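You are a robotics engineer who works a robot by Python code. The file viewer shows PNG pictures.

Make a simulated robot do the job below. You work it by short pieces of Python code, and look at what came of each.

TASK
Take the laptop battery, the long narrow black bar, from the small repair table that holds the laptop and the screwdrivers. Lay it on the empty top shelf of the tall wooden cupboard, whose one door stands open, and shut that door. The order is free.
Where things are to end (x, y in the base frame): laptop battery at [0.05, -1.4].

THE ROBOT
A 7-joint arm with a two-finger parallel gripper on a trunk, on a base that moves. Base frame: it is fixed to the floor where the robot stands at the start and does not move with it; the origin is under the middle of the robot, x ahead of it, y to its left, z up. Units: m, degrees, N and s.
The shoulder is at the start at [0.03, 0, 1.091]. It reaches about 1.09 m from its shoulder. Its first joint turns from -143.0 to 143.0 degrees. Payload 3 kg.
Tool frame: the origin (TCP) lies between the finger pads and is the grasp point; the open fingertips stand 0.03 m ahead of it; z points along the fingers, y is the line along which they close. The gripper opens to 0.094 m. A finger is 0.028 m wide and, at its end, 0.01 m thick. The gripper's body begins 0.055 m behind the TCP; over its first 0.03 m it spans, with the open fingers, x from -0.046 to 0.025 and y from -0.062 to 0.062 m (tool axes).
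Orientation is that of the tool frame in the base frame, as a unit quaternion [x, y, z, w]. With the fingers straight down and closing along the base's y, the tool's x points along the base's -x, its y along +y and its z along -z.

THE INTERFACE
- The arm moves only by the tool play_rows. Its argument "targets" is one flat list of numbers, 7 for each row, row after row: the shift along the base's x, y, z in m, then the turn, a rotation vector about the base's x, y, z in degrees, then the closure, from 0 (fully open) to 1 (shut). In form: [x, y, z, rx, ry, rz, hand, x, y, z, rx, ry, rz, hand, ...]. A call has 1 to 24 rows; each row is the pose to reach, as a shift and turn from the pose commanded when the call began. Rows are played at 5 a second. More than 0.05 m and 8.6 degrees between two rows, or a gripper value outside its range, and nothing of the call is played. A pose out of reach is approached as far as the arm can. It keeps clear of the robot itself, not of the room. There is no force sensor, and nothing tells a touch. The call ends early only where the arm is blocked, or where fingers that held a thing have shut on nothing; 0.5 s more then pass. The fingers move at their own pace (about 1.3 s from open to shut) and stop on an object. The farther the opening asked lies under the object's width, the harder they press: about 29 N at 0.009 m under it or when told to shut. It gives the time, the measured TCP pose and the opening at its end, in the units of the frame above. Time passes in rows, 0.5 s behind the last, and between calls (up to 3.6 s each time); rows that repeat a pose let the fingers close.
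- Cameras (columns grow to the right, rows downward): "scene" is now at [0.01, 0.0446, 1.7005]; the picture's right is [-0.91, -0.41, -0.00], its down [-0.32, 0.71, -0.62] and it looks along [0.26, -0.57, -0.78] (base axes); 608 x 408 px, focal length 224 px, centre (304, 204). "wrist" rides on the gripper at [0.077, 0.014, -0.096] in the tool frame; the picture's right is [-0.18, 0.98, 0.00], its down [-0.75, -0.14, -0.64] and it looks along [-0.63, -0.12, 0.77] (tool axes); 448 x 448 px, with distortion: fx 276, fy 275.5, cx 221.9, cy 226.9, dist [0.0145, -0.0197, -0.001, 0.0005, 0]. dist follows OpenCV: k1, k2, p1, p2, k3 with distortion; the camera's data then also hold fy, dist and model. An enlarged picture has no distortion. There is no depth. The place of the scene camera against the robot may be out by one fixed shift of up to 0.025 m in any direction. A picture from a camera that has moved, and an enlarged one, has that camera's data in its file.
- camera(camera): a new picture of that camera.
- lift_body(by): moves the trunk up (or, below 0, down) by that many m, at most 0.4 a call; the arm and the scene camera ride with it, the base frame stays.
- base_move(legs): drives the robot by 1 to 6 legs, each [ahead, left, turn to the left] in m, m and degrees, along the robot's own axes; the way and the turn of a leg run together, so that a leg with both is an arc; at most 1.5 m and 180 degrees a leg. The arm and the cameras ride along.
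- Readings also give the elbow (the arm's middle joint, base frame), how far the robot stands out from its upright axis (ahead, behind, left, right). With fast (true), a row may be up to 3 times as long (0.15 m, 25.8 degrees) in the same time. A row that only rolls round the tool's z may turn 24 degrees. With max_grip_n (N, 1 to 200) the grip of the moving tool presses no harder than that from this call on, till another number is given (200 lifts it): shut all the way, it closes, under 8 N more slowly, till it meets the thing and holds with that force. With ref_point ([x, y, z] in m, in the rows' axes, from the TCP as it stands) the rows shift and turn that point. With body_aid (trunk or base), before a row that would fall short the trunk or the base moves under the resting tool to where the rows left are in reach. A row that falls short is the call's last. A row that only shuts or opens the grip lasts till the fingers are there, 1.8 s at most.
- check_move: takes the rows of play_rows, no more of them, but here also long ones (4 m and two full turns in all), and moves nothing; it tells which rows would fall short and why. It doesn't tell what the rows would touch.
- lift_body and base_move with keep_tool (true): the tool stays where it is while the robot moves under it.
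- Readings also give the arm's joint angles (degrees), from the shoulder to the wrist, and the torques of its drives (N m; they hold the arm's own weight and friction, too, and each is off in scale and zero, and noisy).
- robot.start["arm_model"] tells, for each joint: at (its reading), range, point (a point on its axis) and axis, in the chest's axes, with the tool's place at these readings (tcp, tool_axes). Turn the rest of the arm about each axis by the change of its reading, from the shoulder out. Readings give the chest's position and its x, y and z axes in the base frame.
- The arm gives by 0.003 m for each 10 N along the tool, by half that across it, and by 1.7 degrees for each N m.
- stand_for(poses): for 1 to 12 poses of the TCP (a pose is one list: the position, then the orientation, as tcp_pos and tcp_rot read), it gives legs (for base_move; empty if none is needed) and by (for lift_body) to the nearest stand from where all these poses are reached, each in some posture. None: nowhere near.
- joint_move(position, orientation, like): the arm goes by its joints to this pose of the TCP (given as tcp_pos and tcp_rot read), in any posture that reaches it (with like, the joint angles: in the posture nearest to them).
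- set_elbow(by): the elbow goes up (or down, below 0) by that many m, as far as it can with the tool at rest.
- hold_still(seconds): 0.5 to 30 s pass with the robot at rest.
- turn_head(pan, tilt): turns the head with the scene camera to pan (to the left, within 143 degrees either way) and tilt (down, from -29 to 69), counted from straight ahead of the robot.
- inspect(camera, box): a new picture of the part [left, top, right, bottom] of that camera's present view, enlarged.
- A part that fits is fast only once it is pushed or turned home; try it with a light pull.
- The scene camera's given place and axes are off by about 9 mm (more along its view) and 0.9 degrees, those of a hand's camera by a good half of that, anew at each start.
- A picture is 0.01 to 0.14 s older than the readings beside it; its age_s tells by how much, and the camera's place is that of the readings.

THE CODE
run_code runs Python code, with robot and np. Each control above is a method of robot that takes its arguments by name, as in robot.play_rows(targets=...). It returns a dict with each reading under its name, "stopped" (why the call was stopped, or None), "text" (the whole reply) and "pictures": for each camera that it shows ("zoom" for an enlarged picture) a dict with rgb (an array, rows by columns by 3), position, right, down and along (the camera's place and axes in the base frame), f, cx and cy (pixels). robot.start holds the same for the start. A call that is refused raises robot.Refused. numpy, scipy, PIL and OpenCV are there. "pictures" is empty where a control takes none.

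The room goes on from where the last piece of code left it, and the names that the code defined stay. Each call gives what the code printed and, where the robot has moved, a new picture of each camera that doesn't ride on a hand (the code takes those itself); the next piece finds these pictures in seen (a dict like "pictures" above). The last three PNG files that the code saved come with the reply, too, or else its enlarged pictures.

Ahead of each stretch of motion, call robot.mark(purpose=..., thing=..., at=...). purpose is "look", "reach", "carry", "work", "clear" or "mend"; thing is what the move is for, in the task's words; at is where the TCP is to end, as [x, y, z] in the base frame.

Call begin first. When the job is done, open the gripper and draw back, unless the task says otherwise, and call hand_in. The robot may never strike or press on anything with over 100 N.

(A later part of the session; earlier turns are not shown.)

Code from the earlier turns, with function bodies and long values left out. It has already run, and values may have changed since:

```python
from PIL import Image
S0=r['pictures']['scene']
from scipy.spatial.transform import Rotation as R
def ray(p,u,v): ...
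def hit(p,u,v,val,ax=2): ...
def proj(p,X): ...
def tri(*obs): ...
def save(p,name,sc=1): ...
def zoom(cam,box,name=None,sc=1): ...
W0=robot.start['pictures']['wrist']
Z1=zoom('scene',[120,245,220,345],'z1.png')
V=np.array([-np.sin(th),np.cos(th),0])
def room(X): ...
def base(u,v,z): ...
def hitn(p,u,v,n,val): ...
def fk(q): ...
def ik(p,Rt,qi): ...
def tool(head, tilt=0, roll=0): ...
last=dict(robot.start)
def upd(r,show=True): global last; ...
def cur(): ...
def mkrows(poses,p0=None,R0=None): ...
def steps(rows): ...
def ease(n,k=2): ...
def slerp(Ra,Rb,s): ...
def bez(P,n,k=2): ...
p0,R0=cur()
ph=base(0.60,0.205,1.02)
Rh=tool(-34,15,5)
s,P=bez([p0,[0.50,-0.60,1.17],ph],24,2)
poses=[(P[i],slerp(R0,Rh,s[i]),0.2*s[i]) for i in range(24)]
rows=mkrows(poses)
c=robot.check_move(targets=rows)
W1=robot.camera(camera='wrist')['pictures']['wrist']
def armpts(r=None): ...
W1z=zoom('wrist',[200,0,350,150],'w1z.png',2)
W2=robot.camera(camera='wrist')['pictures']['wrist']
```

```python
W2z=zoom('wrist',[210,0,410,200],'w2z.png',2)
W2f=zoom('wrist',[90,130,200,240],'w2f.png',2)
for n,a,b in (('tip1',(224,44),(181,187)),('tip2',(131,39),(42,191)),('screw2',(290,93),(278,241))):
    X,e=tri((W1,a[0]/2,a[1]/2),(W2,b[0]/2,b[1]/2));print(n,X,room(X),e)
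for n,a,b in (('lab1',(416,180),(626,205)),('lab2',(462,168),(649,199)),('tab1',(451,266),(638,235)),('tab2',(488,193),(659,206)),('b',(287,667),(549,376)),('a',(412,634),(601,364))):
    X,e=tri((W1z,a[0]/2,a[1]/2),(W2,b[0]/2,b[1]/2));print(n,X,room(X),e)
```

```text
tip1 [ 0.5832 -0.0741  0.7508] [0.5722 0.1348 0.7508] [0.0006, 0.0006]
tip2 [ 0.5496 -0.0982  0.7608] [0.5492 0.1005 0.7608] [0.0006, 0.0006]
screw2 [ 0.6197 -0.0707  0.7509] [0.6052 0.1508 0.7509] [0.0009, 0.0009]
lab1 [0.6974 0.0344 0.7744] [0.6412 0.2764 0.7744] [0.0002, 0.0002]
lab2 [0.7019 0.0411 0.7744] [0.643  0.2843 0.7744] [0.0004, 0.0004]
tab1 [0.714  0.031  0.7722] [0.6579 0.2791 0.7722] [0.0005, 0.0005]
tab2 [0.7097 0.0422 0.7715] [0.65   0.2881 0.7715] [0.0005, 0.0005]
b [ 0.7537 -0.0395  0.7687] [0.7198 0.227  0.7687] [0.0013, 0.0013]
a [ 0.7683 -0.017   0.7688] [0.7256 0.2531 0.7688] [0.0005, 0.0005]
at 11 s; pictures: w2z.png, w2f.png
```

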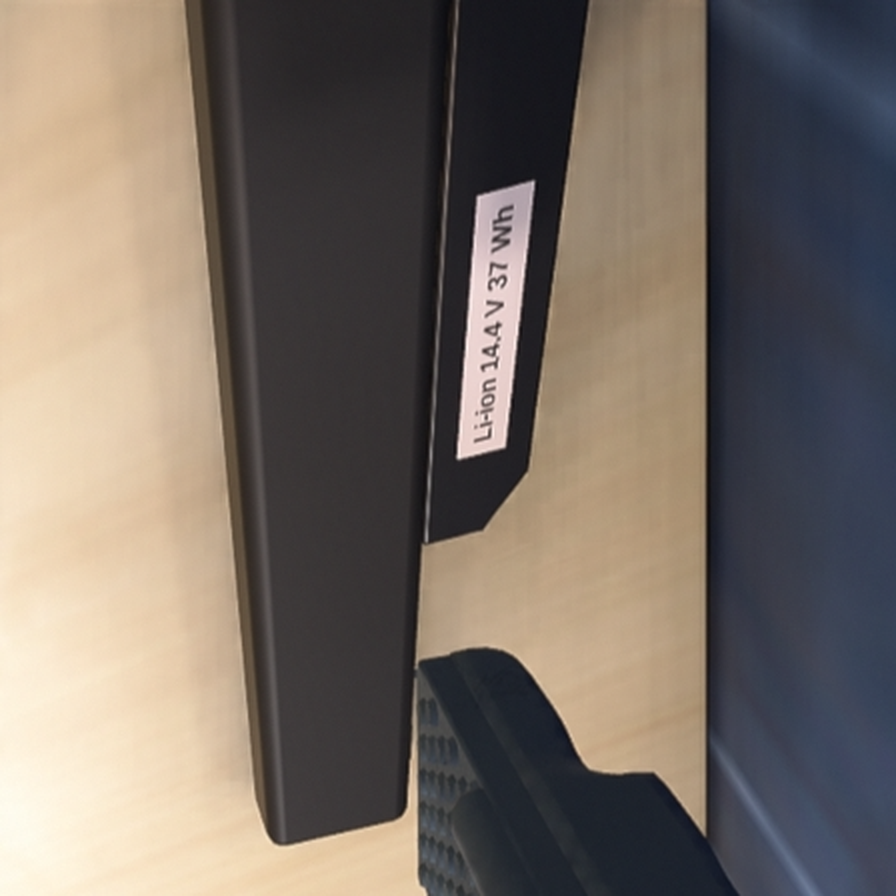

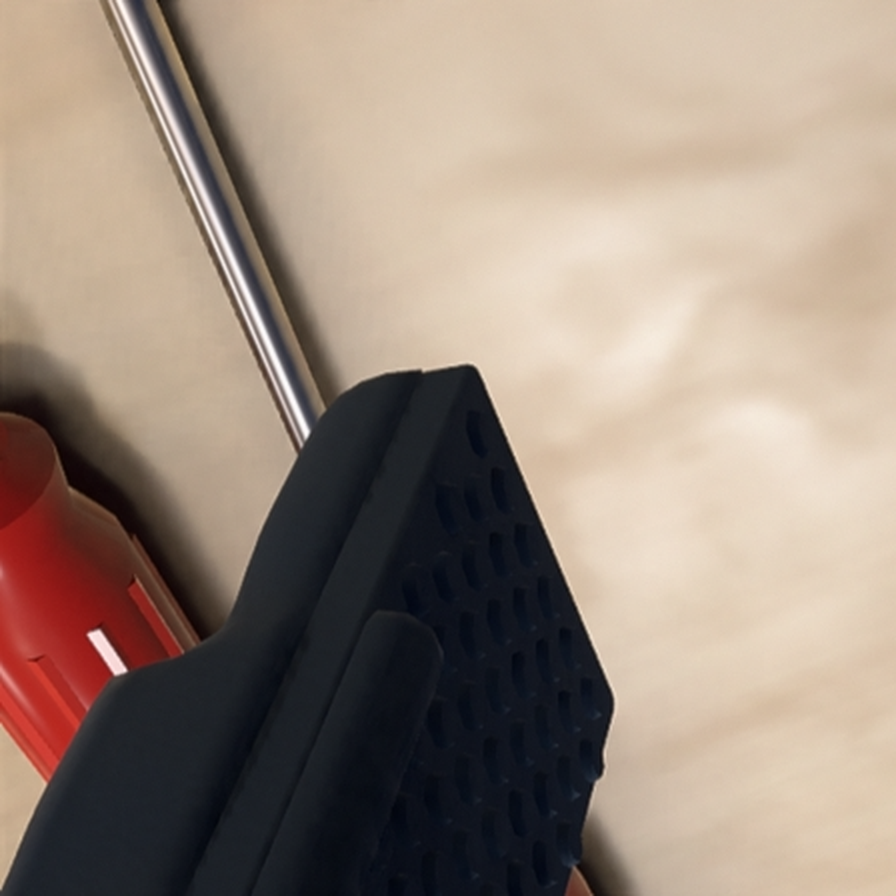

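```python
p0,R0=cur()
def toolhit(p,u,v,ax,val,pose=None):
    pp,RR=pose or cur()
    o,d=ray(p,u,v);o=RR.inv().apply(o-pp);d=RR.inv().apply(d);return o+d*(val-o[ax])/d[ax]
for (u,v) in ((296,352),(329,432),(609,295),(610,388)): print('tip',toolhit(W2,u/2,v/2,2,0.03))
for (u,v) in ((716,346),(207,430),(850,504),(105,591),(830,500),(118,588)): print('outer',toolhit(W2,u/2,v/2,0,0.012))
for n,u,v,z in (('L bottom',186,0,.752),('L bottom',255,800,.752),('L top',222,0,.771),('L top',275,835,.771),('R',456,0,.771),('R',405,810,.771),('tab',589,0,.772),('tab',528,470,.772),('edge',706,0,.75),('edge',706,800,.75),('end',340,833,.771),('lab',477,194,.772),('lab',457,460,.772)):
    X=hit(W2z,u/2,v/2,z);print(n,X,room(X))
for n,u,v,z in (('far',585,210,.771),('near',715,790,.771),('tabfar',531,416,.772),('tabnear',577,641,.772),('lab',566,412,.772),('lab',587,504,.772),('tc',678,890,.75)):
    X=hit(Z1,u/2.5,v/2.5,z);print('scene',n,X,room(X))
print('wall pt',[room(x) if i==0 else x for i,x in enumerate(tri((W1z,750/2,580/2),(W2z,712/2,740/2)))])
```

```text
tip [ 0.0144 -0.0352  0.03  ]
tip [-0.012  -0.0351  0.03  ]
tip [0.0153 0.0436 0.03  ]
tip [-0.0115  0.0441  0.03  ]
outer [0.012  0.0597 0.0057]
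outer [ 0.012  -0.0517  0.0039]
outer [ 0.012   0.0612 -0.0403]
outer [ 0.012  -0.0545 -0.0397]
outer [ 0.012   0.0592 -0.0391]
outer [ 0.012  -0.0523 -0.0394]
L bottom [0.6258 0.0413 0.752 ] [0.5717 0.2578 0.752 ]
L bottom [ 0.7539 -0.0424  0.752 ] [0.721  0.2243 0.752 ]
L top [0.6226 0.0448 0.771 ] [0.5675 0.26   0.771 ]
L top [ 0.7477 -0.0377  0.771 ] [0.7135 0.2265 0.771 ]
R [0.6441 0.0653 0.771 ] [0.5804 0.2868 0.771 ]
R [ 0.7649 -0.0145  0.771 ] [0.7216 0.2543 0.771 ]
tab [0.6561 0.0772 0.772 ] [0.5875 0.3021 0.772 ]
tab [0.7097 0.0422 0.772 ] [0.65   0.2881 0.772 ]
edge [0.6808 0.0931 0.75  ] [0.6051 0.3256 0.75  ]
edge [0.8502 0.0313 0.75  ] [0.7854 0.3271 0.75  ]
end [ 0.7592 -0.028   0.771 ] [0.7209 0.2397 0.771 ]
lab [0.6653 0.0565 0.772 ] [0.6033 0.2859 0.772 ]
lab [0.6987 0.0348 0.772 ] [0.6422 0.2773 0.772 ]
scene far [ 0.774  -0.0473  0.771 ] [0.7416 0.2268 0.771 ]
scene near [0.5541 0.098  0.771 ] [0.4846 0.2858 0.771 ]
scene tabfar [0.7241 0.0261 0.772 ] [0.6691 0.278  0.772 ]
scene tabnear [0.64  0.081 0.772] [0.5711 0.3    0.772 ]
scene lab [0.7125 0.0192 0.772 ] [0.6607 0.2675 0.772 ]
scene lab [0.6764 0.0422 0.772 ] [0.6188 0.2764 0.772 ]
scene tc [0.5537 0.1296 0.75  ] [0.4733 0.3153 0.75  ]
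wall pt [array([0.7641, 0.3283, 0.7494]), [0.0003, 0.0003]]
at 11 s; pictures: none, as the robot has not moved
```

```python
for tilt in (0,10,15,25):
    out=[]
    for rr in (0.6,0.65,0.7,0.75,0.8,0.85):
        c=robot.check_move(targets=mkrows([(np.array([rr,0,1.13]),tool(0,tilt),0.2)]));out.append('every' in c['text'])
    print(tilt,out)
hb=-33.1
ab=np.array([np.cos(np.radians(hb)),np.sin(np.radians(hb)),0]);nb=np.array([-ab[1],ab[0],0])
bc=base(0.592,0.269,0)-0.0042*nb   # bar centre
tabe=bc+0.0315*nb; 
print('tab edge check',(base(0.65,0.2881,0)-0.0042*nb-bc)@nb,(base(0.5717,0.2578,0)-0.0042*nb-bc)@nb)
def gpts(w):
    P=[]
    for sy in (-1,1):
        for sx in (-1,1):
            P+=[(sx*.014,sy*w/2,.03),(sx*.012,sy*(w/2+.009),.029),(sx*.012,sy*(w/2+.018),.005),(sx*.013,sy*(w/2+.02),-.04),(sx*.023,sy*.052,-.055),(sx*.025,sy*.054,-.085)]
    P+=[(.1,.04,-.09),(.07,.04,-.075)]
    P+=[(.062*np.cos(a),.062*np.sin(a),z) for a in np.linspace(0,6.28,24) for z in (-.135,-.25)]
    return np.array(P)
def clear(p,Rr,w):
    X=Rr.apply(gpts(w))+p; i=np.argmax(X@V)
    return round(0.323-(X@V).max(),4),gpts(w)[i].round(3),round(X[:,2].min()-0.75,4)
def gpose(shift,roll,w,zc=0.003,tilt=12):
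    Rr=tool(hb,tilt,roll)
    p=tabe+0.003*ab+shift*nb-Rr.apply([0,w/2,.022])
    p[2]=0.75+zc-Rr.apply(gpts(w))[:,2].min()
    return p,Rr
for sh,ro,w in ((0.005,10,.062),(-0.005,7,.062),(-0.015,4,.06),(-0.03,3,.056),(-0.034,3,.047)):
    p,Rr=gpose(sh,ro,w);print(sh,ro,room(p),clear(p,Rr,w),'wall finger tip z',(p+Rr.apply([0,w/2,.03]))[2].round(4),robot.check_move(targets=mkrows([(p,Rr,0.3)]))['text'])
for u,v in ((217,35),(181,63),(291,150),(278,241)): print('screw',room(hit(W2,u/2,v/2,.751)))
S3=seen['scene']
print(room(S3['position']),[room(hit(S3,271,150,z)) for z in (1.1,1.15,1.2)])
```

```text
0 [True, True, False, False, False, False]
10 [True, True, True, False, False, False]
15 [True, True, True, True, False, False]
25 [True, True, True, True, True, False]
tab edge check 0.03129231815402954 -0.015358575534063853
0.005 10 [0.59   0.2674 0.7903] (np.float64(0.0031), array([ 0.1 ,  0.04, -0.09]), np.float64(0.003)) wall finger tip z 0.7668 every row is in reach
-0.005 7 [0.588  0.2585 0.7888] (np.float64(0.0083), array([ 0.1 ,  0.04, -0.09]), np.float64(0.003)) wall finger tip z 0.7634 every row is in reach
-0.015 4 [0.5863 0.2507 0.7873] (np.float64(0.0125), array([ 0.1 ,  0.04, -0.09]), np.float64(0.003)) wall finger tip z 0.7601 every row is in reach
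-0.03 3 [0.5835 0.2383 0.7867] (np.float64(0.0233), array([ 0.013,  0.061, -0.135]), np.float64(0.003)) wall finger tip z 0.7588 every row is in reach
-0.034 3 [0.5836 0.2388 0.7864] (np.float64(0.0228), array([ 0.013,  0.061, -0.135]), np.float64(0.003)) wall finger tip z 0.7584 every row is in reach
screw [0.5431 0.1774 0.751 ]
screw [0.5439 0.1631 0.751 ]
screw [0.5799 0.1767 0.751 ]
screw [0.6057 0.1515 0.751 ]
[0.0273 0.1325 1.5545] [array([0.6282, 0.2986, 1.1   ]), array([0.5621, 0.2803, 1.15  ]), array([0.496, 0.262, 1.2  ])]
at 11 s; pictures: scene
```

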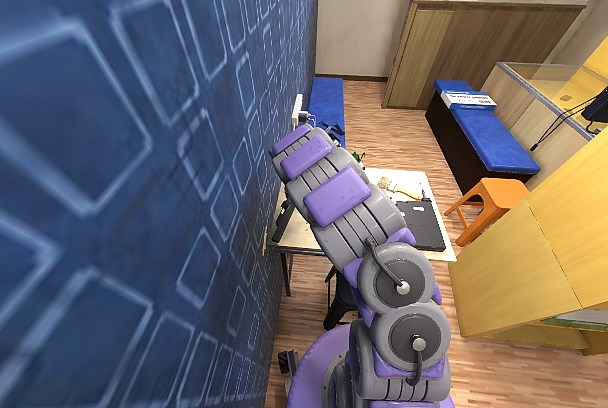

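```python
def gw(w): return float(np.clip(1-(w-0.0005)/0.0945,0,1))
pA,RA=gpose(0.005,11,.060,0.002)
print(room(pA),clear(pA,RA,.06))
p0,R0=cur()
pB=pA+[0,0,0.03]
s,P=bez([p0,pB+[0,0,0.04],pB],7,2)
poses=[(P[i],slerp(R0,RA,min(1,s[i]*1.4)),0.2+(gw(.06)-0.2)*min(1,s[i]*2)) for i in range(7)]
upd(robot.play_rows(targets=mkrows(poses)))
print(room(cur()[0]),room(last['elbow']))
W3=robot.camera(camera='wrist')['pictures']['wrist'];save(W3,'w3.png',2)
W3z=zoom('wrist',[130,70,350,290],'w3z.png',2)
```

```text
[0.5902 0.2681 0.7897] (np.float64(0.0037), array([ 0.1 ,  0.04, -0.09]), np.float64(0.002))
time: 13.3
tcp_pos: [0.6458, 0.0444, 0.8185]
tcp_rot: [0.291, 0.947, 0.06, 0.124]
gripper_width: 0.059
joint angles: [11.0, 18.1, -15.1, 21.0, 36.5, 8.6, 19.4]
joint torques: [-2.43, -20.63, 2.7, -3.19, 0.24, -0.43, -0.06]
elbow: [0.4421, 0.0473, 1.2242]
joints allow a turn about the tool's z of: [150.0, -220.0]
trunk travel left (down, up): [-0.034, 0.356]
robot x, y, heading: [-0.002, 0.0008, 0.0]
stands out: [0.686, 0.265, 0.235, 0.235]
chest position: [0.0031, 0.0007, 1.0262]
chest axes: [[1.0, 0.0, -0.0028], [0.0, 1.0, -0.0008], [0.0028, 0.0008, 1.0]]
head pan, tilt: [-15.1, 49.9]
[0.5894 0.2678 0.8185] [0.3975 0.1991 1.2242]
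at 13 s; pictures: scene, w3.png, w3z.png
```

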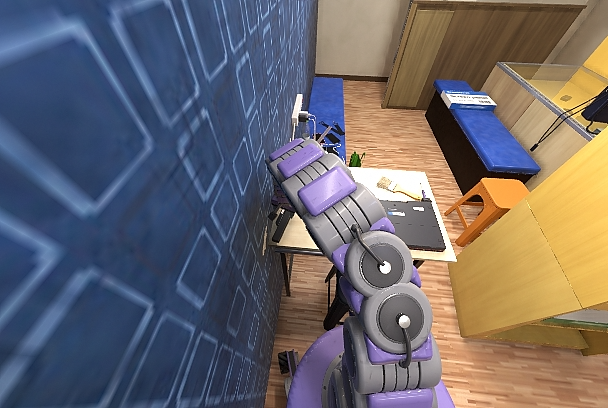

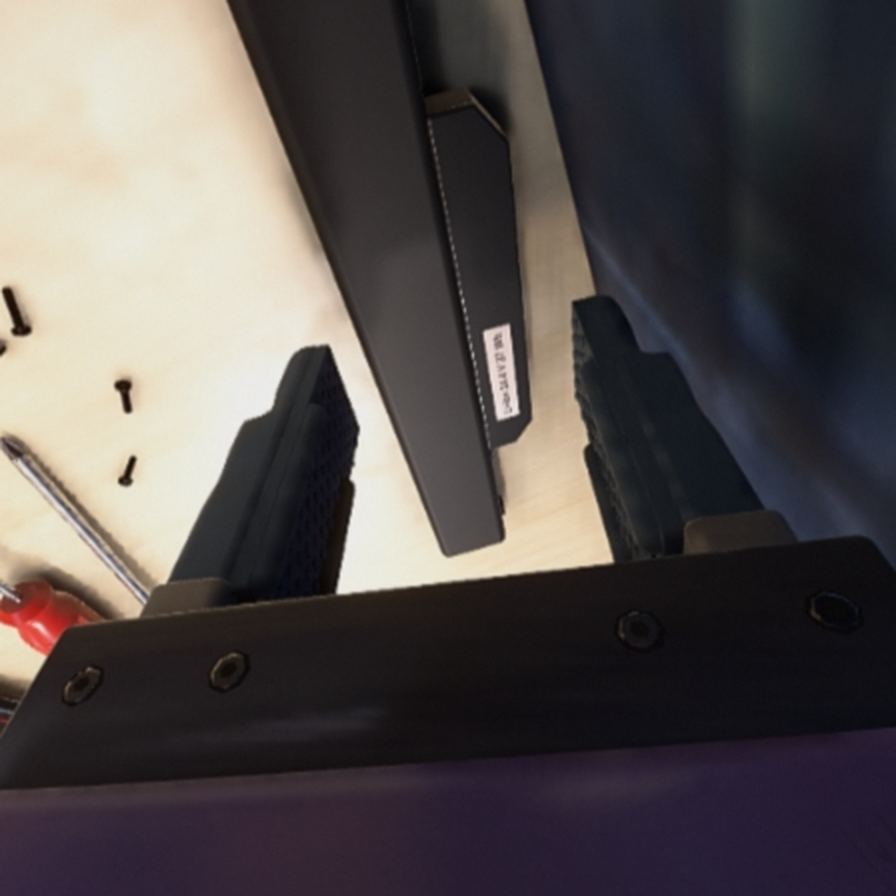

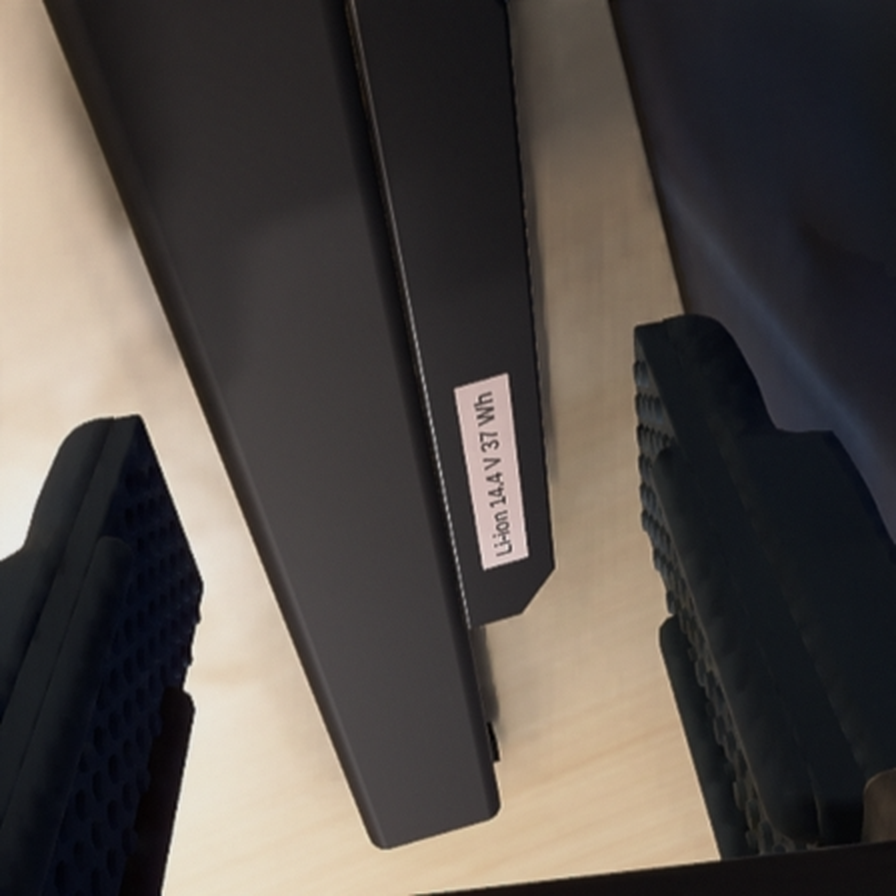

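```python
def bat(X): X=np.array(X)-bc; return np.array([X@ab,X@nb,X[2]])
for n,a,b in (('lab1',(477,194),(454,388)),('lab2',(535,180),(509,373)),('lab3',(457,460),(483,570)),('tab',(528,470),(554,567))):
    X,e=tri((W2z,a[0]/2,a[1]/2),(W3z,b[0]/2,b[1]/2));print(n,bat(X),e)
for n,a,b in (('s1',(291,150),(125,396)),('s2',(278,241),(128,471)),('s3',(217,35),(15,311))):
    X,e=tri((W2,a[0]/2,a[1]/2),(W3,b[0]/2,b[1]/2));print(n,bat(X),e)
for n,u,v,z in (('tabn',509,143,.772),('tabn2',472,106,.772),('tabn2b',468,89,.762),('tabf',532,417,.772),('L',228,0,.768),('L',443,550,.768)):
    print(n,bat(hit(W3,u/2,v/2,z)))
p0,R0=cur()
for (u,v) in ((328,345),(359,430),(573,301),(576,388)):
    t=toolhit(W3,u/2,v/2,2,0.03);print('tip',t,bat(p0+R0.apply(t)))
```

```text
lab1 [0.008  0.0236 0.7704] [0.0002, 0.0002]
lab2 [0.0085 0.0319 0.77  ] [0.0001, 0.0001]
lab3 [0.0483 0.0237 0.7702] [0.0002, 0.0002]
tab [0.0545 0.0366 0.7689] [0.0003, 0.0003]
s1 [ 0.0079 -0.0884  0.7517] [0.0001, 0.0001]
s2 [ 0.0381 -0.1069  0.7526] [0.0, 0.0]
s3 [-0.0279 -0.0955  0.752 ] [0.0001, 0.0001]
tabn [-0.0421  0.0355  0.772 ]
tabn2 [-0.0514  0.0284  0.772 ]
tabn2b [-0.0513  0.0301  0.762 ]
tabf [0.0495 0.0356 0.772 ]
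L [-0.0777 -0.0115  0.768 ]
L [ 0.1275 -0.0106  0.768 ]
tip [ 0.0154 -0.0268  0.03  ] [-0.0113 -0.0179  0.7816]
tip [-0.0122 -0.0267  0.03  ] [ 0.0157 -0.0189  0.7871]
tip [0.0159 0.0345 0.03  ] [-0.0118  0.0424  0.7929]
tip [-0.0092  0.0344  0.03  ] [0.0127 0.0413 0.7979]
at 13 s; pictures: none, as the robot has not moved
```

```python
g6=gw(.06)
poses=[(pA+[0,0,0.02],RA,g6),(pA+[0,0,0.008],RA,g6),(pA+[0,0,0.0005],RA,g6)]
for sh,ro in ((0.0,9),(-0.008,6.5),(-0.017,4),(-0.024,2.5),(-0.027,2)):
    p,Rr=gpose(sh,ro,.06,0.0025);poses.append((p,Rr,g6));print(clear(p,Rr,.06))
pG,RG_=p,Rr
poses.append((pG,RG_,1.0))
upd(robot.play_rows(targets=mkrows(poses)))
print(room(cur()[0]),room(pG),room(last['elbow']))
W4=robot.camera(camera='wrist')['pictures']['wrist'];save(W4,'w4.png',2)
G4=cur()
```

```text
(np.float64(0.0055), array([ 0.1 ,  0.04, -0.09]), np.float64(0.0025))
(np.float64(0.0095), array([ 0.1 ,  0.04, -0.09]), np.float64(0.0025))
(np.float64(0.0145), array([ 0.1 ,  0.04, -0.09]), np.float64(0.0025))
(np.float64(0.0177), array([ 0.013,  0.061, -0.25 ]), np.float64(0.0025))
(np.float64(0.0184), array([ 0.013,  0.061, -0.25 ]), np.float64(0.0025))
time: 16.1
tcp_pos: [0.6318, 0.0199, 0.7861]
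tcp_rot: [0.284, 0.953, -0.011, 0.108]
gripper_width: 0.0487
joint angles: [18.1, 19.2, -22.0, 19.4, 26.8, 10.0, 33.6]
joint torques: [-1.8, -16.28, 3.06, 0.24, -0.06, 0.27, -0.09]
elbow: [0.4439, 0.0548, 1.1948]
joints allow a turn about the tool's z of: [130.0, -220.0]
trunk travel left (down, up): [-0.034, 0.356]
robot x, y, heading: [-0.002, 0.0008, 0.0]
stands out: [0.667, 0.265, 0.235, 0.235]
chest position: [0.003, 0.0007, 1.0262]
chest axes: [[1.0, 0.0, -0.0027], [0.0, 1.0, -0.0008], [0.0027, 0.0008, 1.0]]
head pan, tilt: [-15.1, 49.9]
[0.5848 0.2399 0.7861] [0.5838 0.2396 0.7858] [0.3966 0.2068 1.1948]
at 16 s; pictures: scene, w4.png
```

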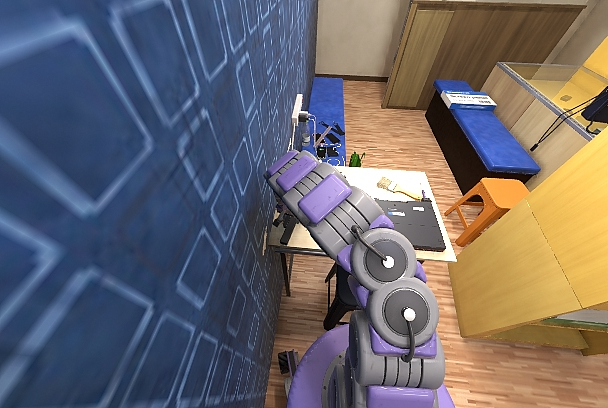

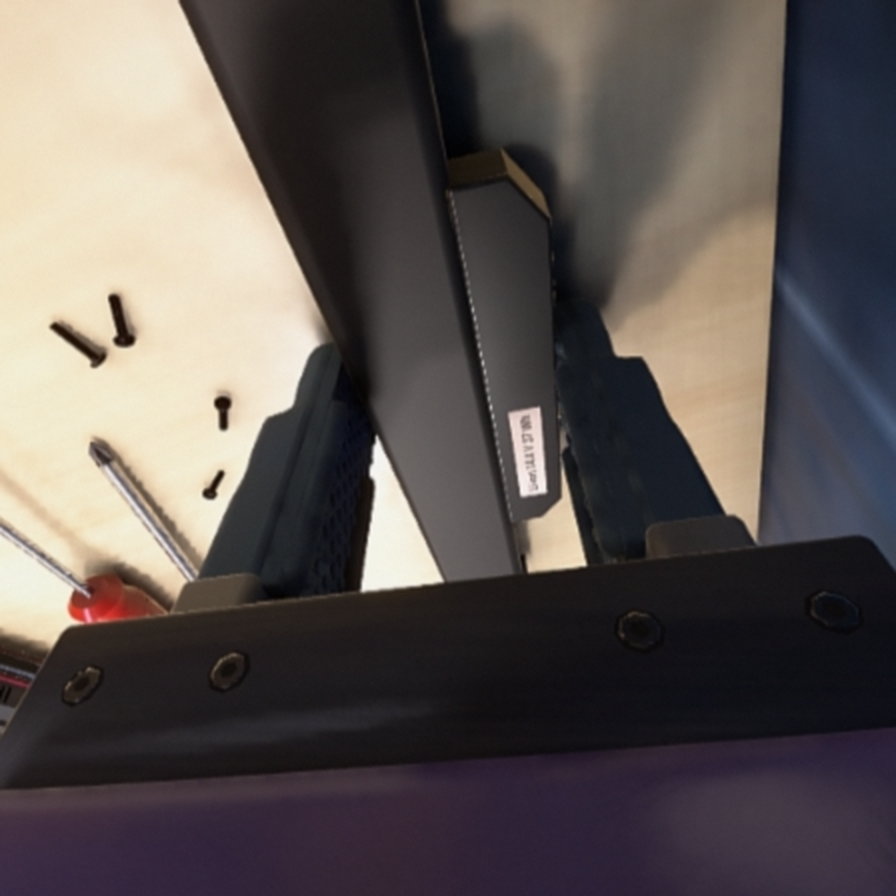

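```python
robot.mark(purpose='carry',thing='laptop battery',at=[0.05,-1.4,1.46])
p0,R0=cur()
pC=base(0.55,0.01,1.14);RC=tool(-20.5,12,2)
s,P=bez([p0,p0+base(-0.005,-0.02,0.2),pC],14,3)
poses=[(P[i],slerp(R0,RC,max(0,(s[i]-0.2)/0.8)),1.0) for i in range(14)]
rows=mkrows(poses);print(steps(rows));c=robot.check_move(targets=rows);print(c['text'])
if 'every' in c['text']:
    upd(robot.play_rows(targets=rows))
    W5=robot.camera(camera='wrist')['pictures']['wrist'];save(W5,'w5.png',2)
for n,(u,v) in dict(stoolleg=(553,203),stoolleg2=(672,222),outrig=(640,215)).items(): print(n,room(hit(W0,u/2,v/2,0)))
```

```text
(np.float64(0.03970259883547998), np.float64(1.4154868288501667))
every row is in reach
time: 20.0
tcp_pos: [0.5196, -0.1831, 1.1385]
tcp_rot: [0.18, 0.978, -0.004, 0.102]
gripper_width: 0.0487
joint angles: [28.7, 6.2, -6.0, 20.4, 14.8, 22.6, -7.0]
joint torques: [-1.8, -20.01, 2.14, -7.69, 0.2, -1.11, -0.07]
elbow: [0.2779, -0.0754, 1.4475]
joints allow a turn about the tool's z of: [190.0, -190.0]
trunk travel left (down, up): [-0.034, 0.356]
robot x, y, heading: [-0.002, 0.0008, 0.0]
stands out: [0.556, 0.265, 0.235, 0.238]
chest position: [0.0027, -0.0009, 1.0256]
chest axes: [[1.0, 0.0, -0.0021], [0.0, 1.0, 0.0004], [0.0021, -0.0004, 1.0]]
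head pan, tilt: [-15.1, 49.9]
stoolleg [ 0.3228 -0.2603  0.    ]
stoolleg2 [0.3153 0.0297 0.    ]
outrig [ 0.3134 -0.0512  0.    ]
at 20 s; pictures: scene, w5.png
```

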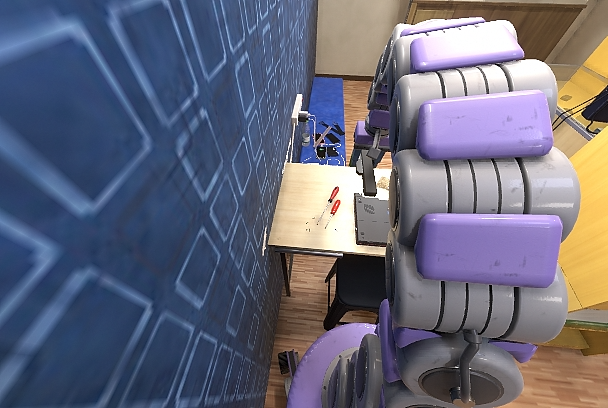

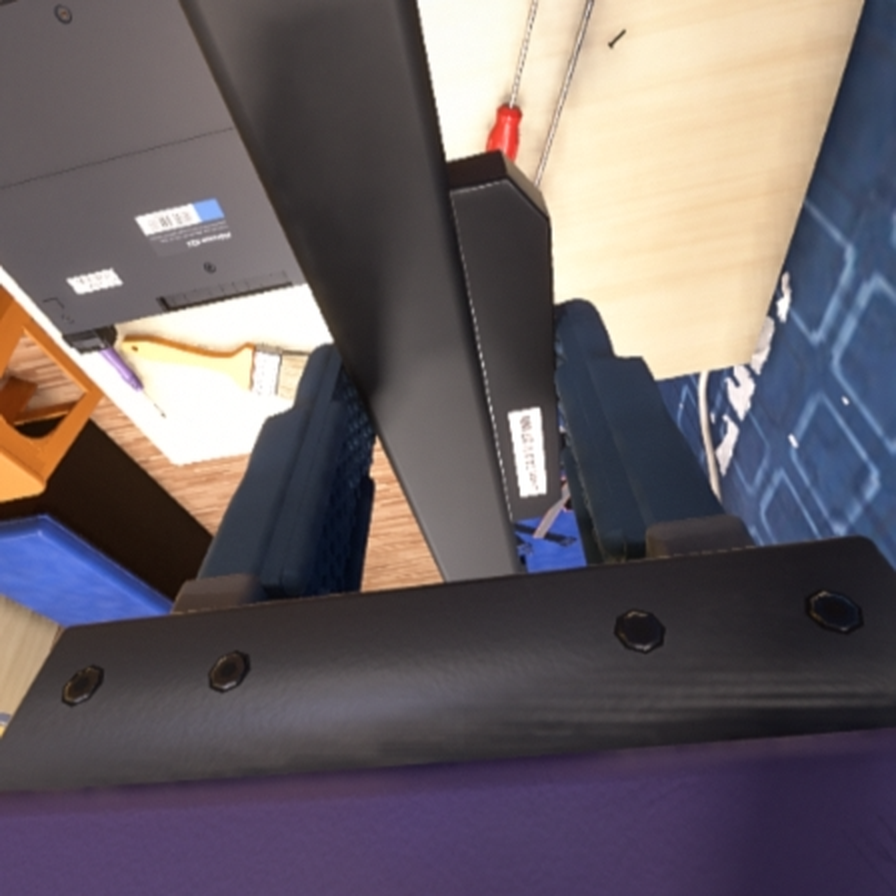

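```python
from PIL import ImageDraw
im=Image.fromarray(S0['rgb']).resize((1216,816));cv=Image.new('RGB',(1500,1300));cv.paste(im,(0,0));d=ImageDraw.Draw(cv)
for (u,v) in ((0,0),(-0.2,-0.17),(-0.45,-0.4),(-0.45,-0.9),(-0.45,-1.35)):
    c=base(u,v,0);pts=[tuple(proj(S0,c+[a*.27,b*.24,0])*2) for a,b in ((1,1),(1,-1),(-1,-1),(-1,1),(1,1))];d.line(pts,fill=(0,255,0),width=2)
cv.save('t.png')
```

```text
at 20 s; pictures: t.png
```

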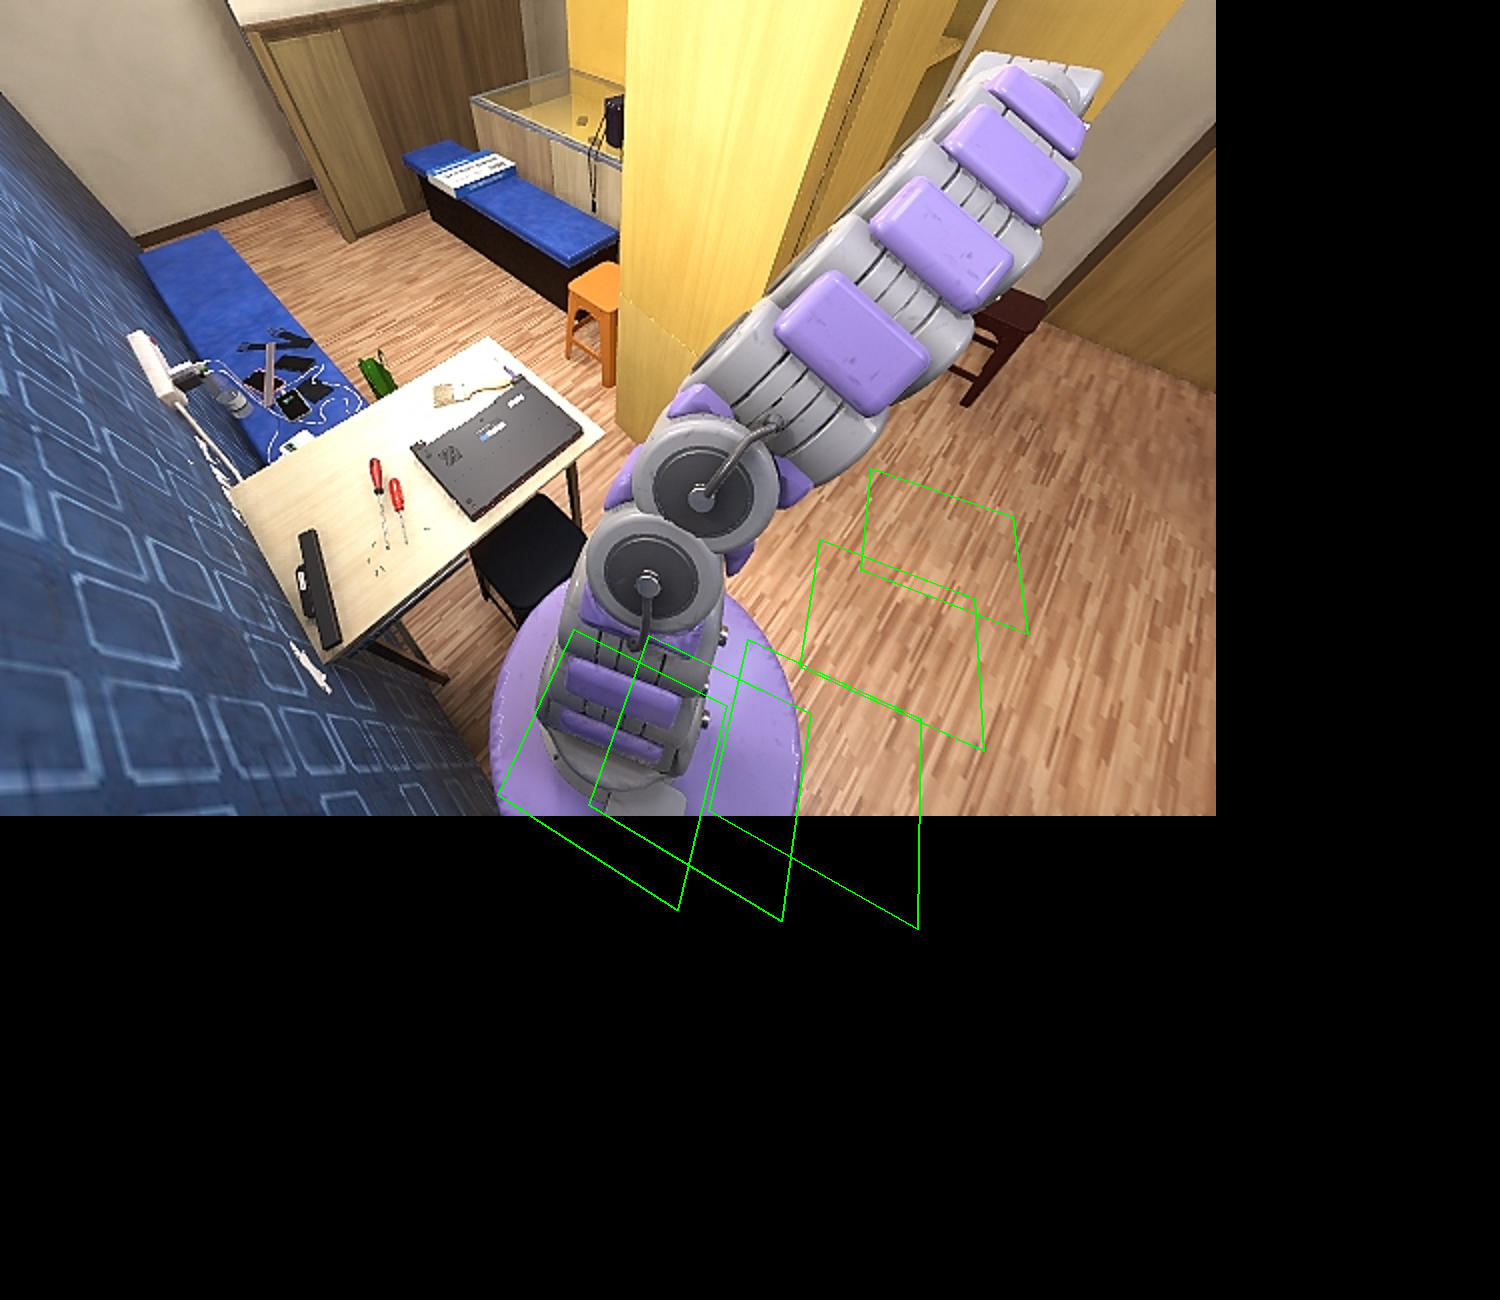

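```python
robot.mark(purpose='look',thing='floor on the way to the cupboard',at=[float(x) for x in cur()[0]])
upd(robot.turn_head(pan=-125,tilt=55),False)
```

```text
at 22 s; pictures: scene
```

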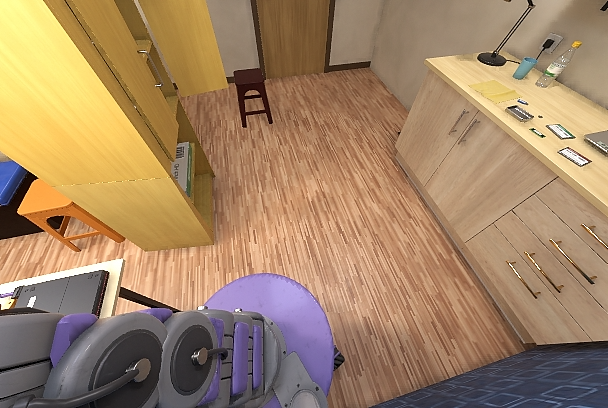

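```python
S4=seen['scene'];save(S4,'s4.png',2.5)
Z4=zoom('scene',[100,0,260,130],'z4.png',2)
for n,(u,v) in dict(cnt=(527,350),cnt2=(396,159),fc=(215,244),ff=(215,176),bk=(146,251),stool=(244,127),stool2=(271,123)).items(): print(n,room(hit(S4,u,v,0)))
for z in (0.73,0.76):
  for n,(u,v) in dict(dh=(181,96),df=(228,88),seam=(170,178),seamb=(57,184)).items(): print(z,n,room(hit(S4,u,v,z)))
```

```text
cnt [-1.3648  0.3014  0.    ]
cnt2 [-1.3812 -1.3186  0.    ]
fc [ 0.3655 -0.8309  0.    ]
ff [ 0.3459 -1.5294  0.    ]
bk [ 0.8569 -0.8995  0.    ]
stool [ 0.0136 -2.1961  0.    ]
stool2 [-0.2888 -2.1941  0.    ]
0.73 dh [ 0.3368 -1.5861  0.73  ]
0.73 df [ 0.0253 -1.6133  0.73  ]
0.73 seam [ 0.3476 -0.8335  0.73  ]
0.73 seamb [ 0.8617 -0.926   0.73  ]
0.76 dh [ 0.3209 -1.5266  0.76  ]
0.76 df [ 0.0208 -1.5529  0.76  ]
0.76 seam [ 0.3312 -0.8018  0.76  ]
0.76 seamb [ 0.8265 -0.8909  0.76  ]
at 22 s; pictures: s4.png, z4.png
```

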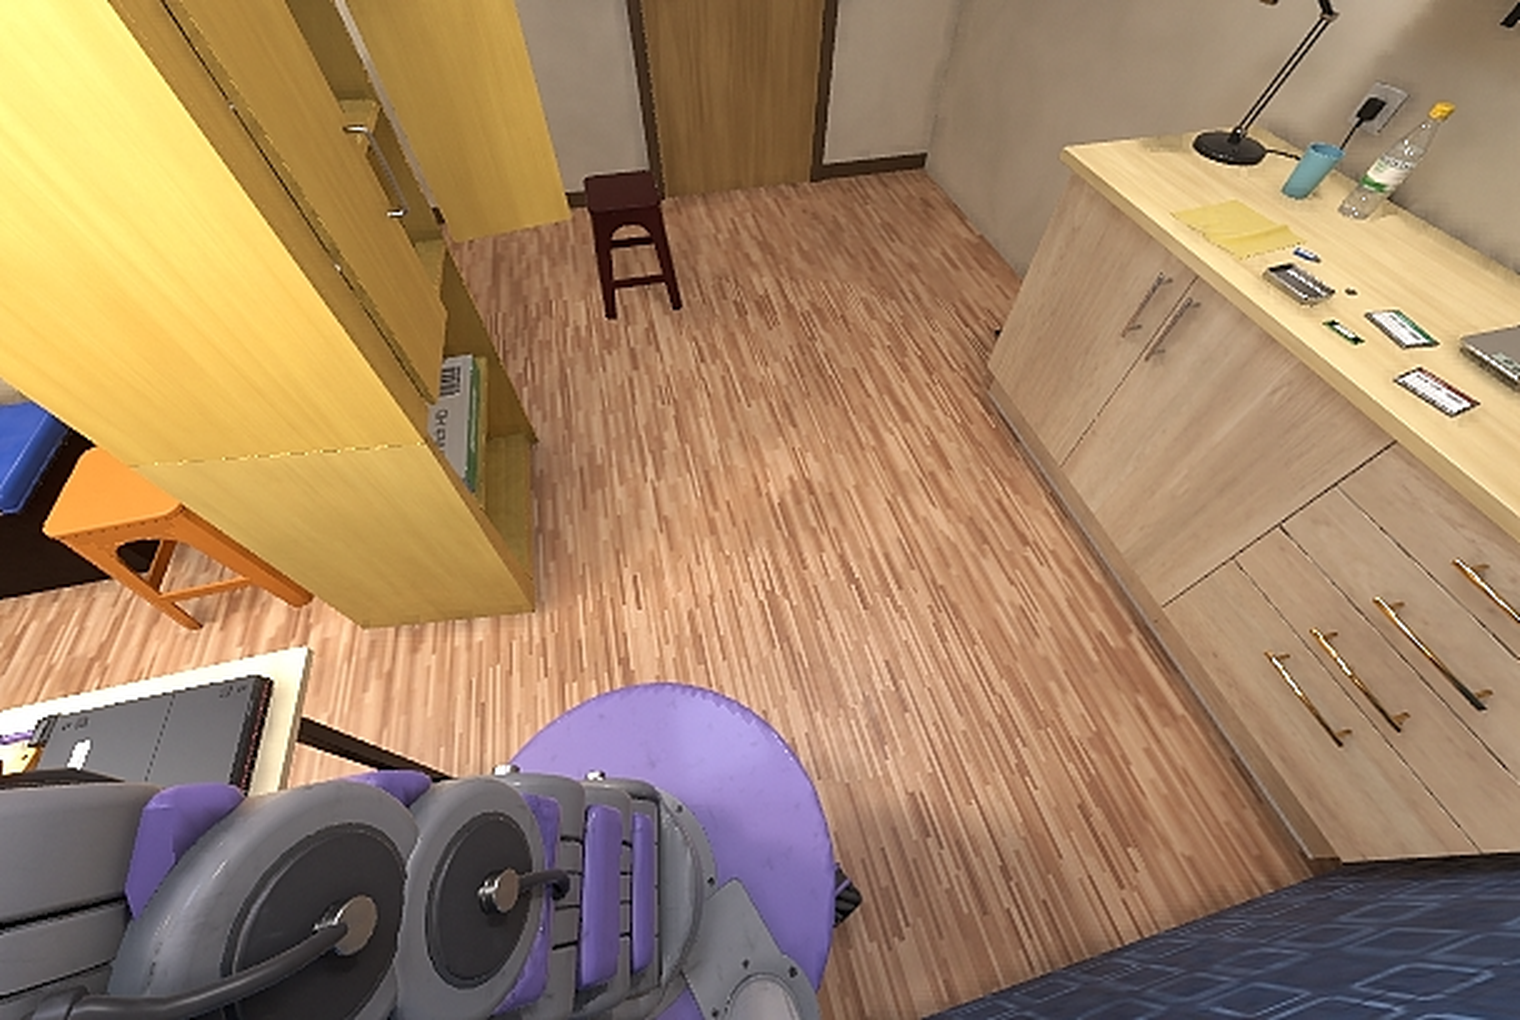

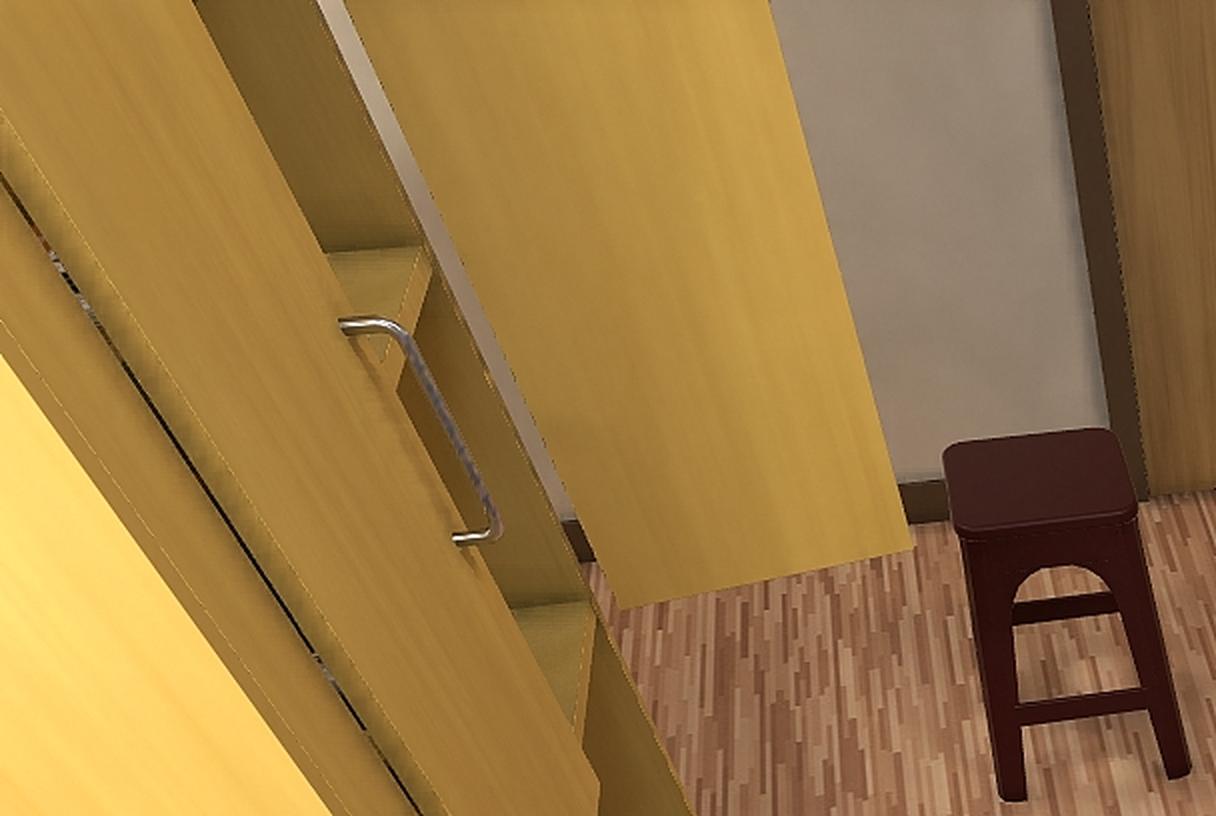

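```python
robot.mark(purpose='carry',thing='laptop battery',at=[0.05,-1.4,1.46])
a=base(-0.49,-0.6,0);b=base(0.0,-0.73,0)
upd(robot.base_move(legs=[[float(a[0]),float(a[1]),0],[float(b[0]),float(b[1]),0]]))
upd(robot.turn_head(pan=-25,tilt=22),False)
S5=robot.camera(camera='scene')['pictures']['scene'];save(S5,'s5.png',2.5)
W6=robot.camera(camera='wrist')['pictures']['wrist'];save(W6,'w6.png',2)
print(room(cur()[0]),room(list(last['robot x, y, heading'][:2])+[0]))
```

```text
time: 30.3
tcp_pos: [-0.4209, -1.2757, 1.1383]
tcp_rot: [0.18, 0.978, -0.004, 0.102]
gripper_width: 0.0486
joint angles: [28.5, 6.2, -6.1, 20.5, 15.0, 22.6, -6.8]
joint torques: [-1.34, -19.91, 2.19, -6.74, 0.07, -1.15, -0.1]
elbow: [-0.6604, -1.1708, 1.4489]
trunk travel left (down, up): [-0.034, 0.356]
robot x, y, heading: [-0.9404, -1.0929, -0.2]
stands out: [0.556, 0.289, 0.265, 0.265]
chest position: [-0.9381, -1.0944, 1.0265]
chest axes: [[1.0, -0.0022, -0.002], [0.0022, 1.0, 0.0011], [0.002, -0.0011, 1.0]]
head pan, tilt: [-124.9, 55.0]
[ 0.0545 -1.3454  1.138 ] [-0.4979 -1.3532  0.    ]
at 32 s; pictures: scene, s5.png, w6.png
```

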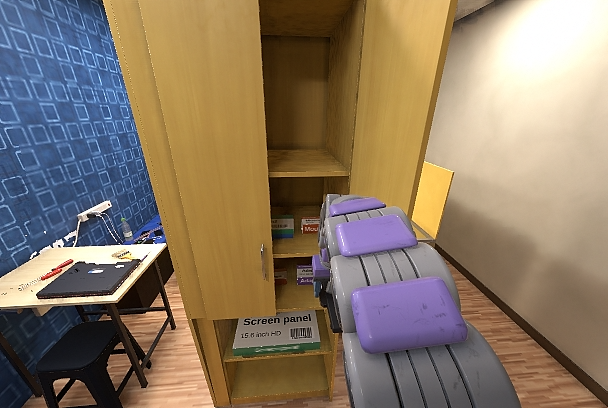

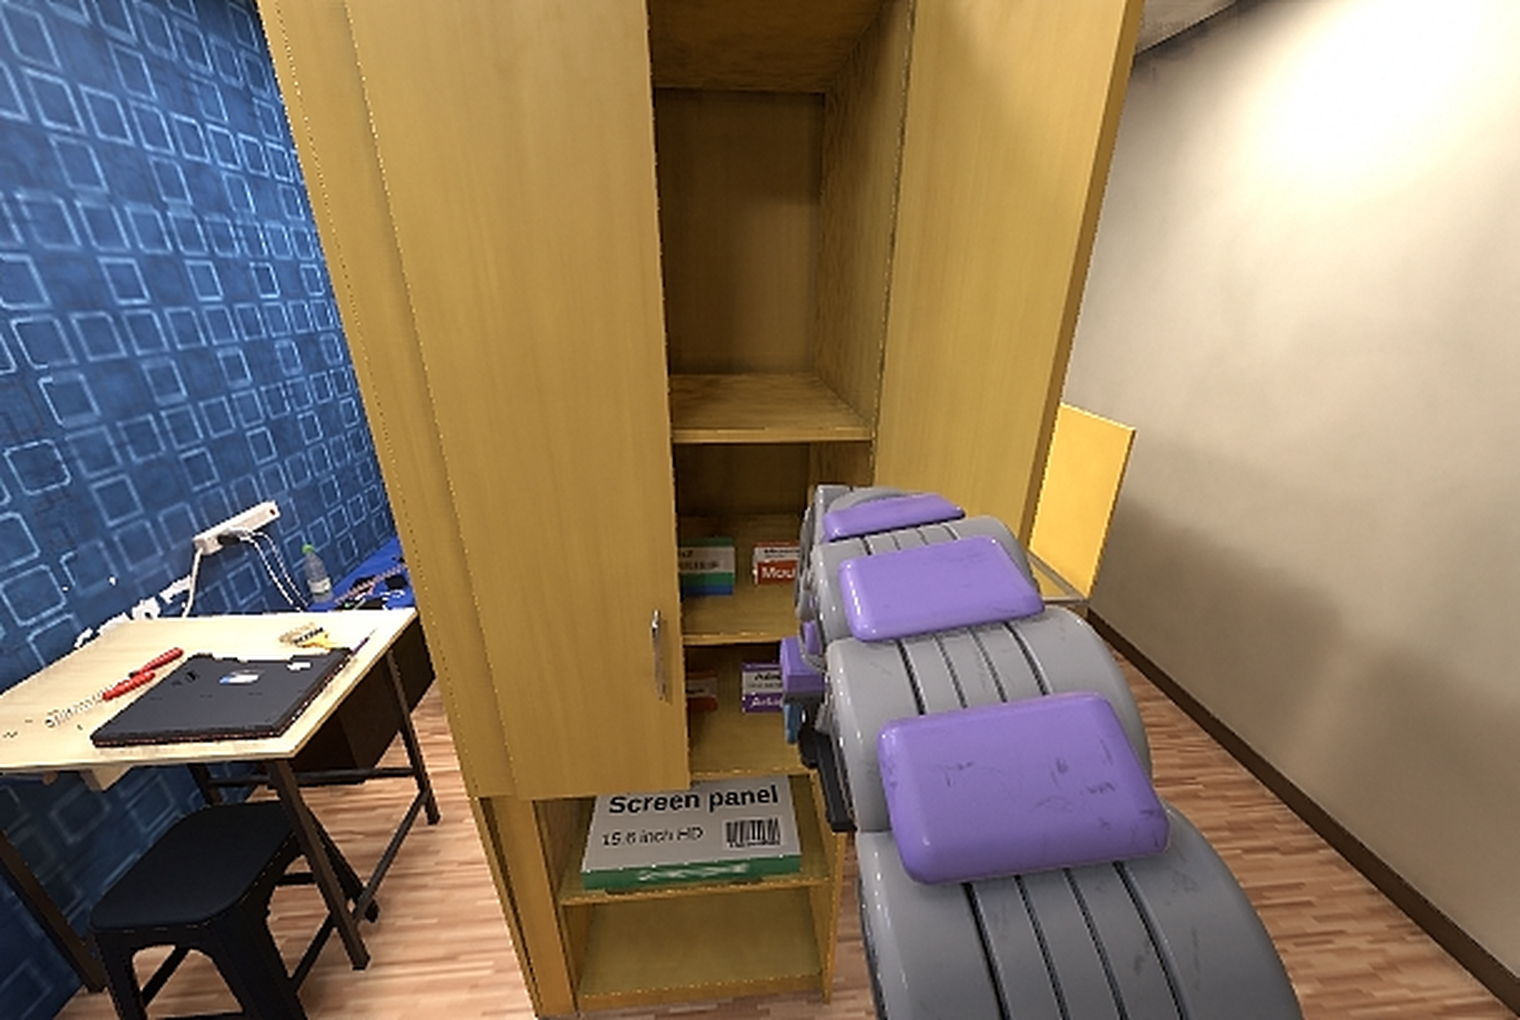

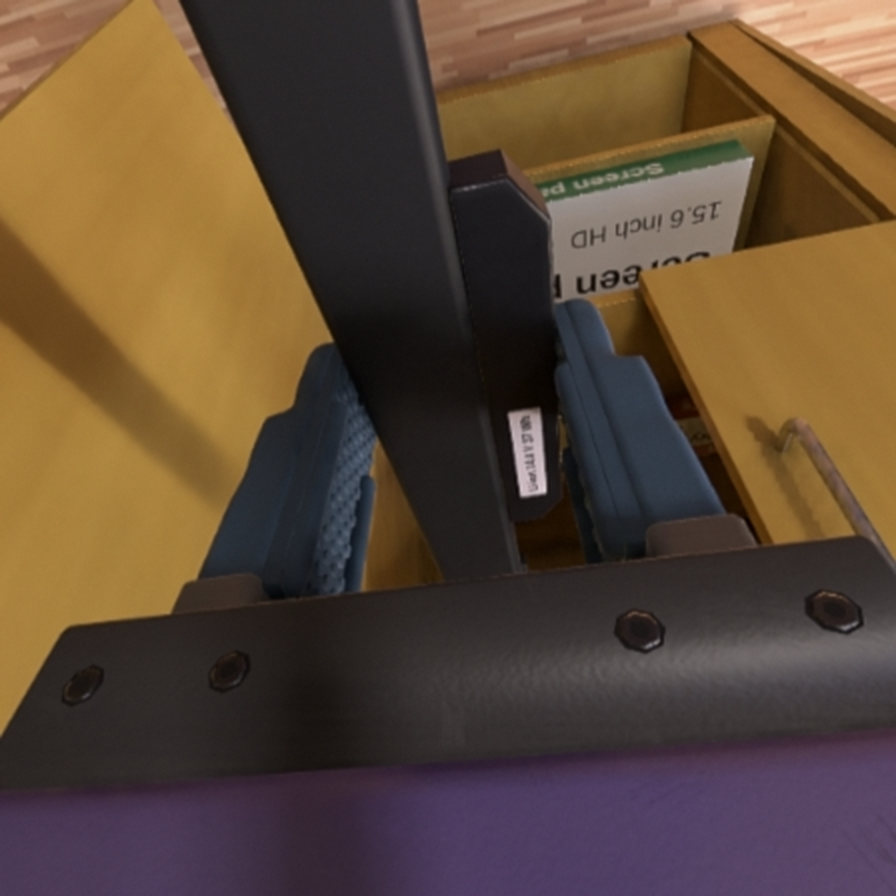

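```python
Z5=zoom('scene',[250,120,370,200],'z5.png',2)
Z5h=zoom('scene',[230,230,350,330])
upd(robot.lift_body(by=0.35))
S6=robot.camera(camera='scene')['pictures']['scene'];save(S6,'s6.png',2.5)
W7=robot.camera(camera='wrist')['pictures']['wrist'];save(W7,'w7.png',2)
```

```text
time: 37.2
tcp_pos: [-0.4205, -1.2781, 1.4879]
tcp_rot: [0.181, 0.978, -0.003, 0.103]
gripper_width: 0.0486
joint angles: [28.9, 6.2, -6.2, 20.5, 15.3, 22.6, -7.2]
joint torques: [-1.62, -20.33, 2.17, -7.32, 0.11, -1.09, -0.03]
elbow: [-0.6616, -1.1706, 1.7977]
trunk travel left (down, up): [-0.384, 0.006]
robot x, y, heading: [-0.9403, -1.0932, -0.2]
stands out: [0.556, 0.29, 0.264, 0.265]
chest position: [-0.9374, -1.0955, 1.3763]
chest axes: [[1.0, -0.0022, -0.0021], [0.0022, 1.0, 0.0004], [0.0021, -0.0004, 1.0]]
head pan, tilt: [-25.0, 22.0]
at 37 s; pictures: scene, z5.png, s6.png, w7.png
```

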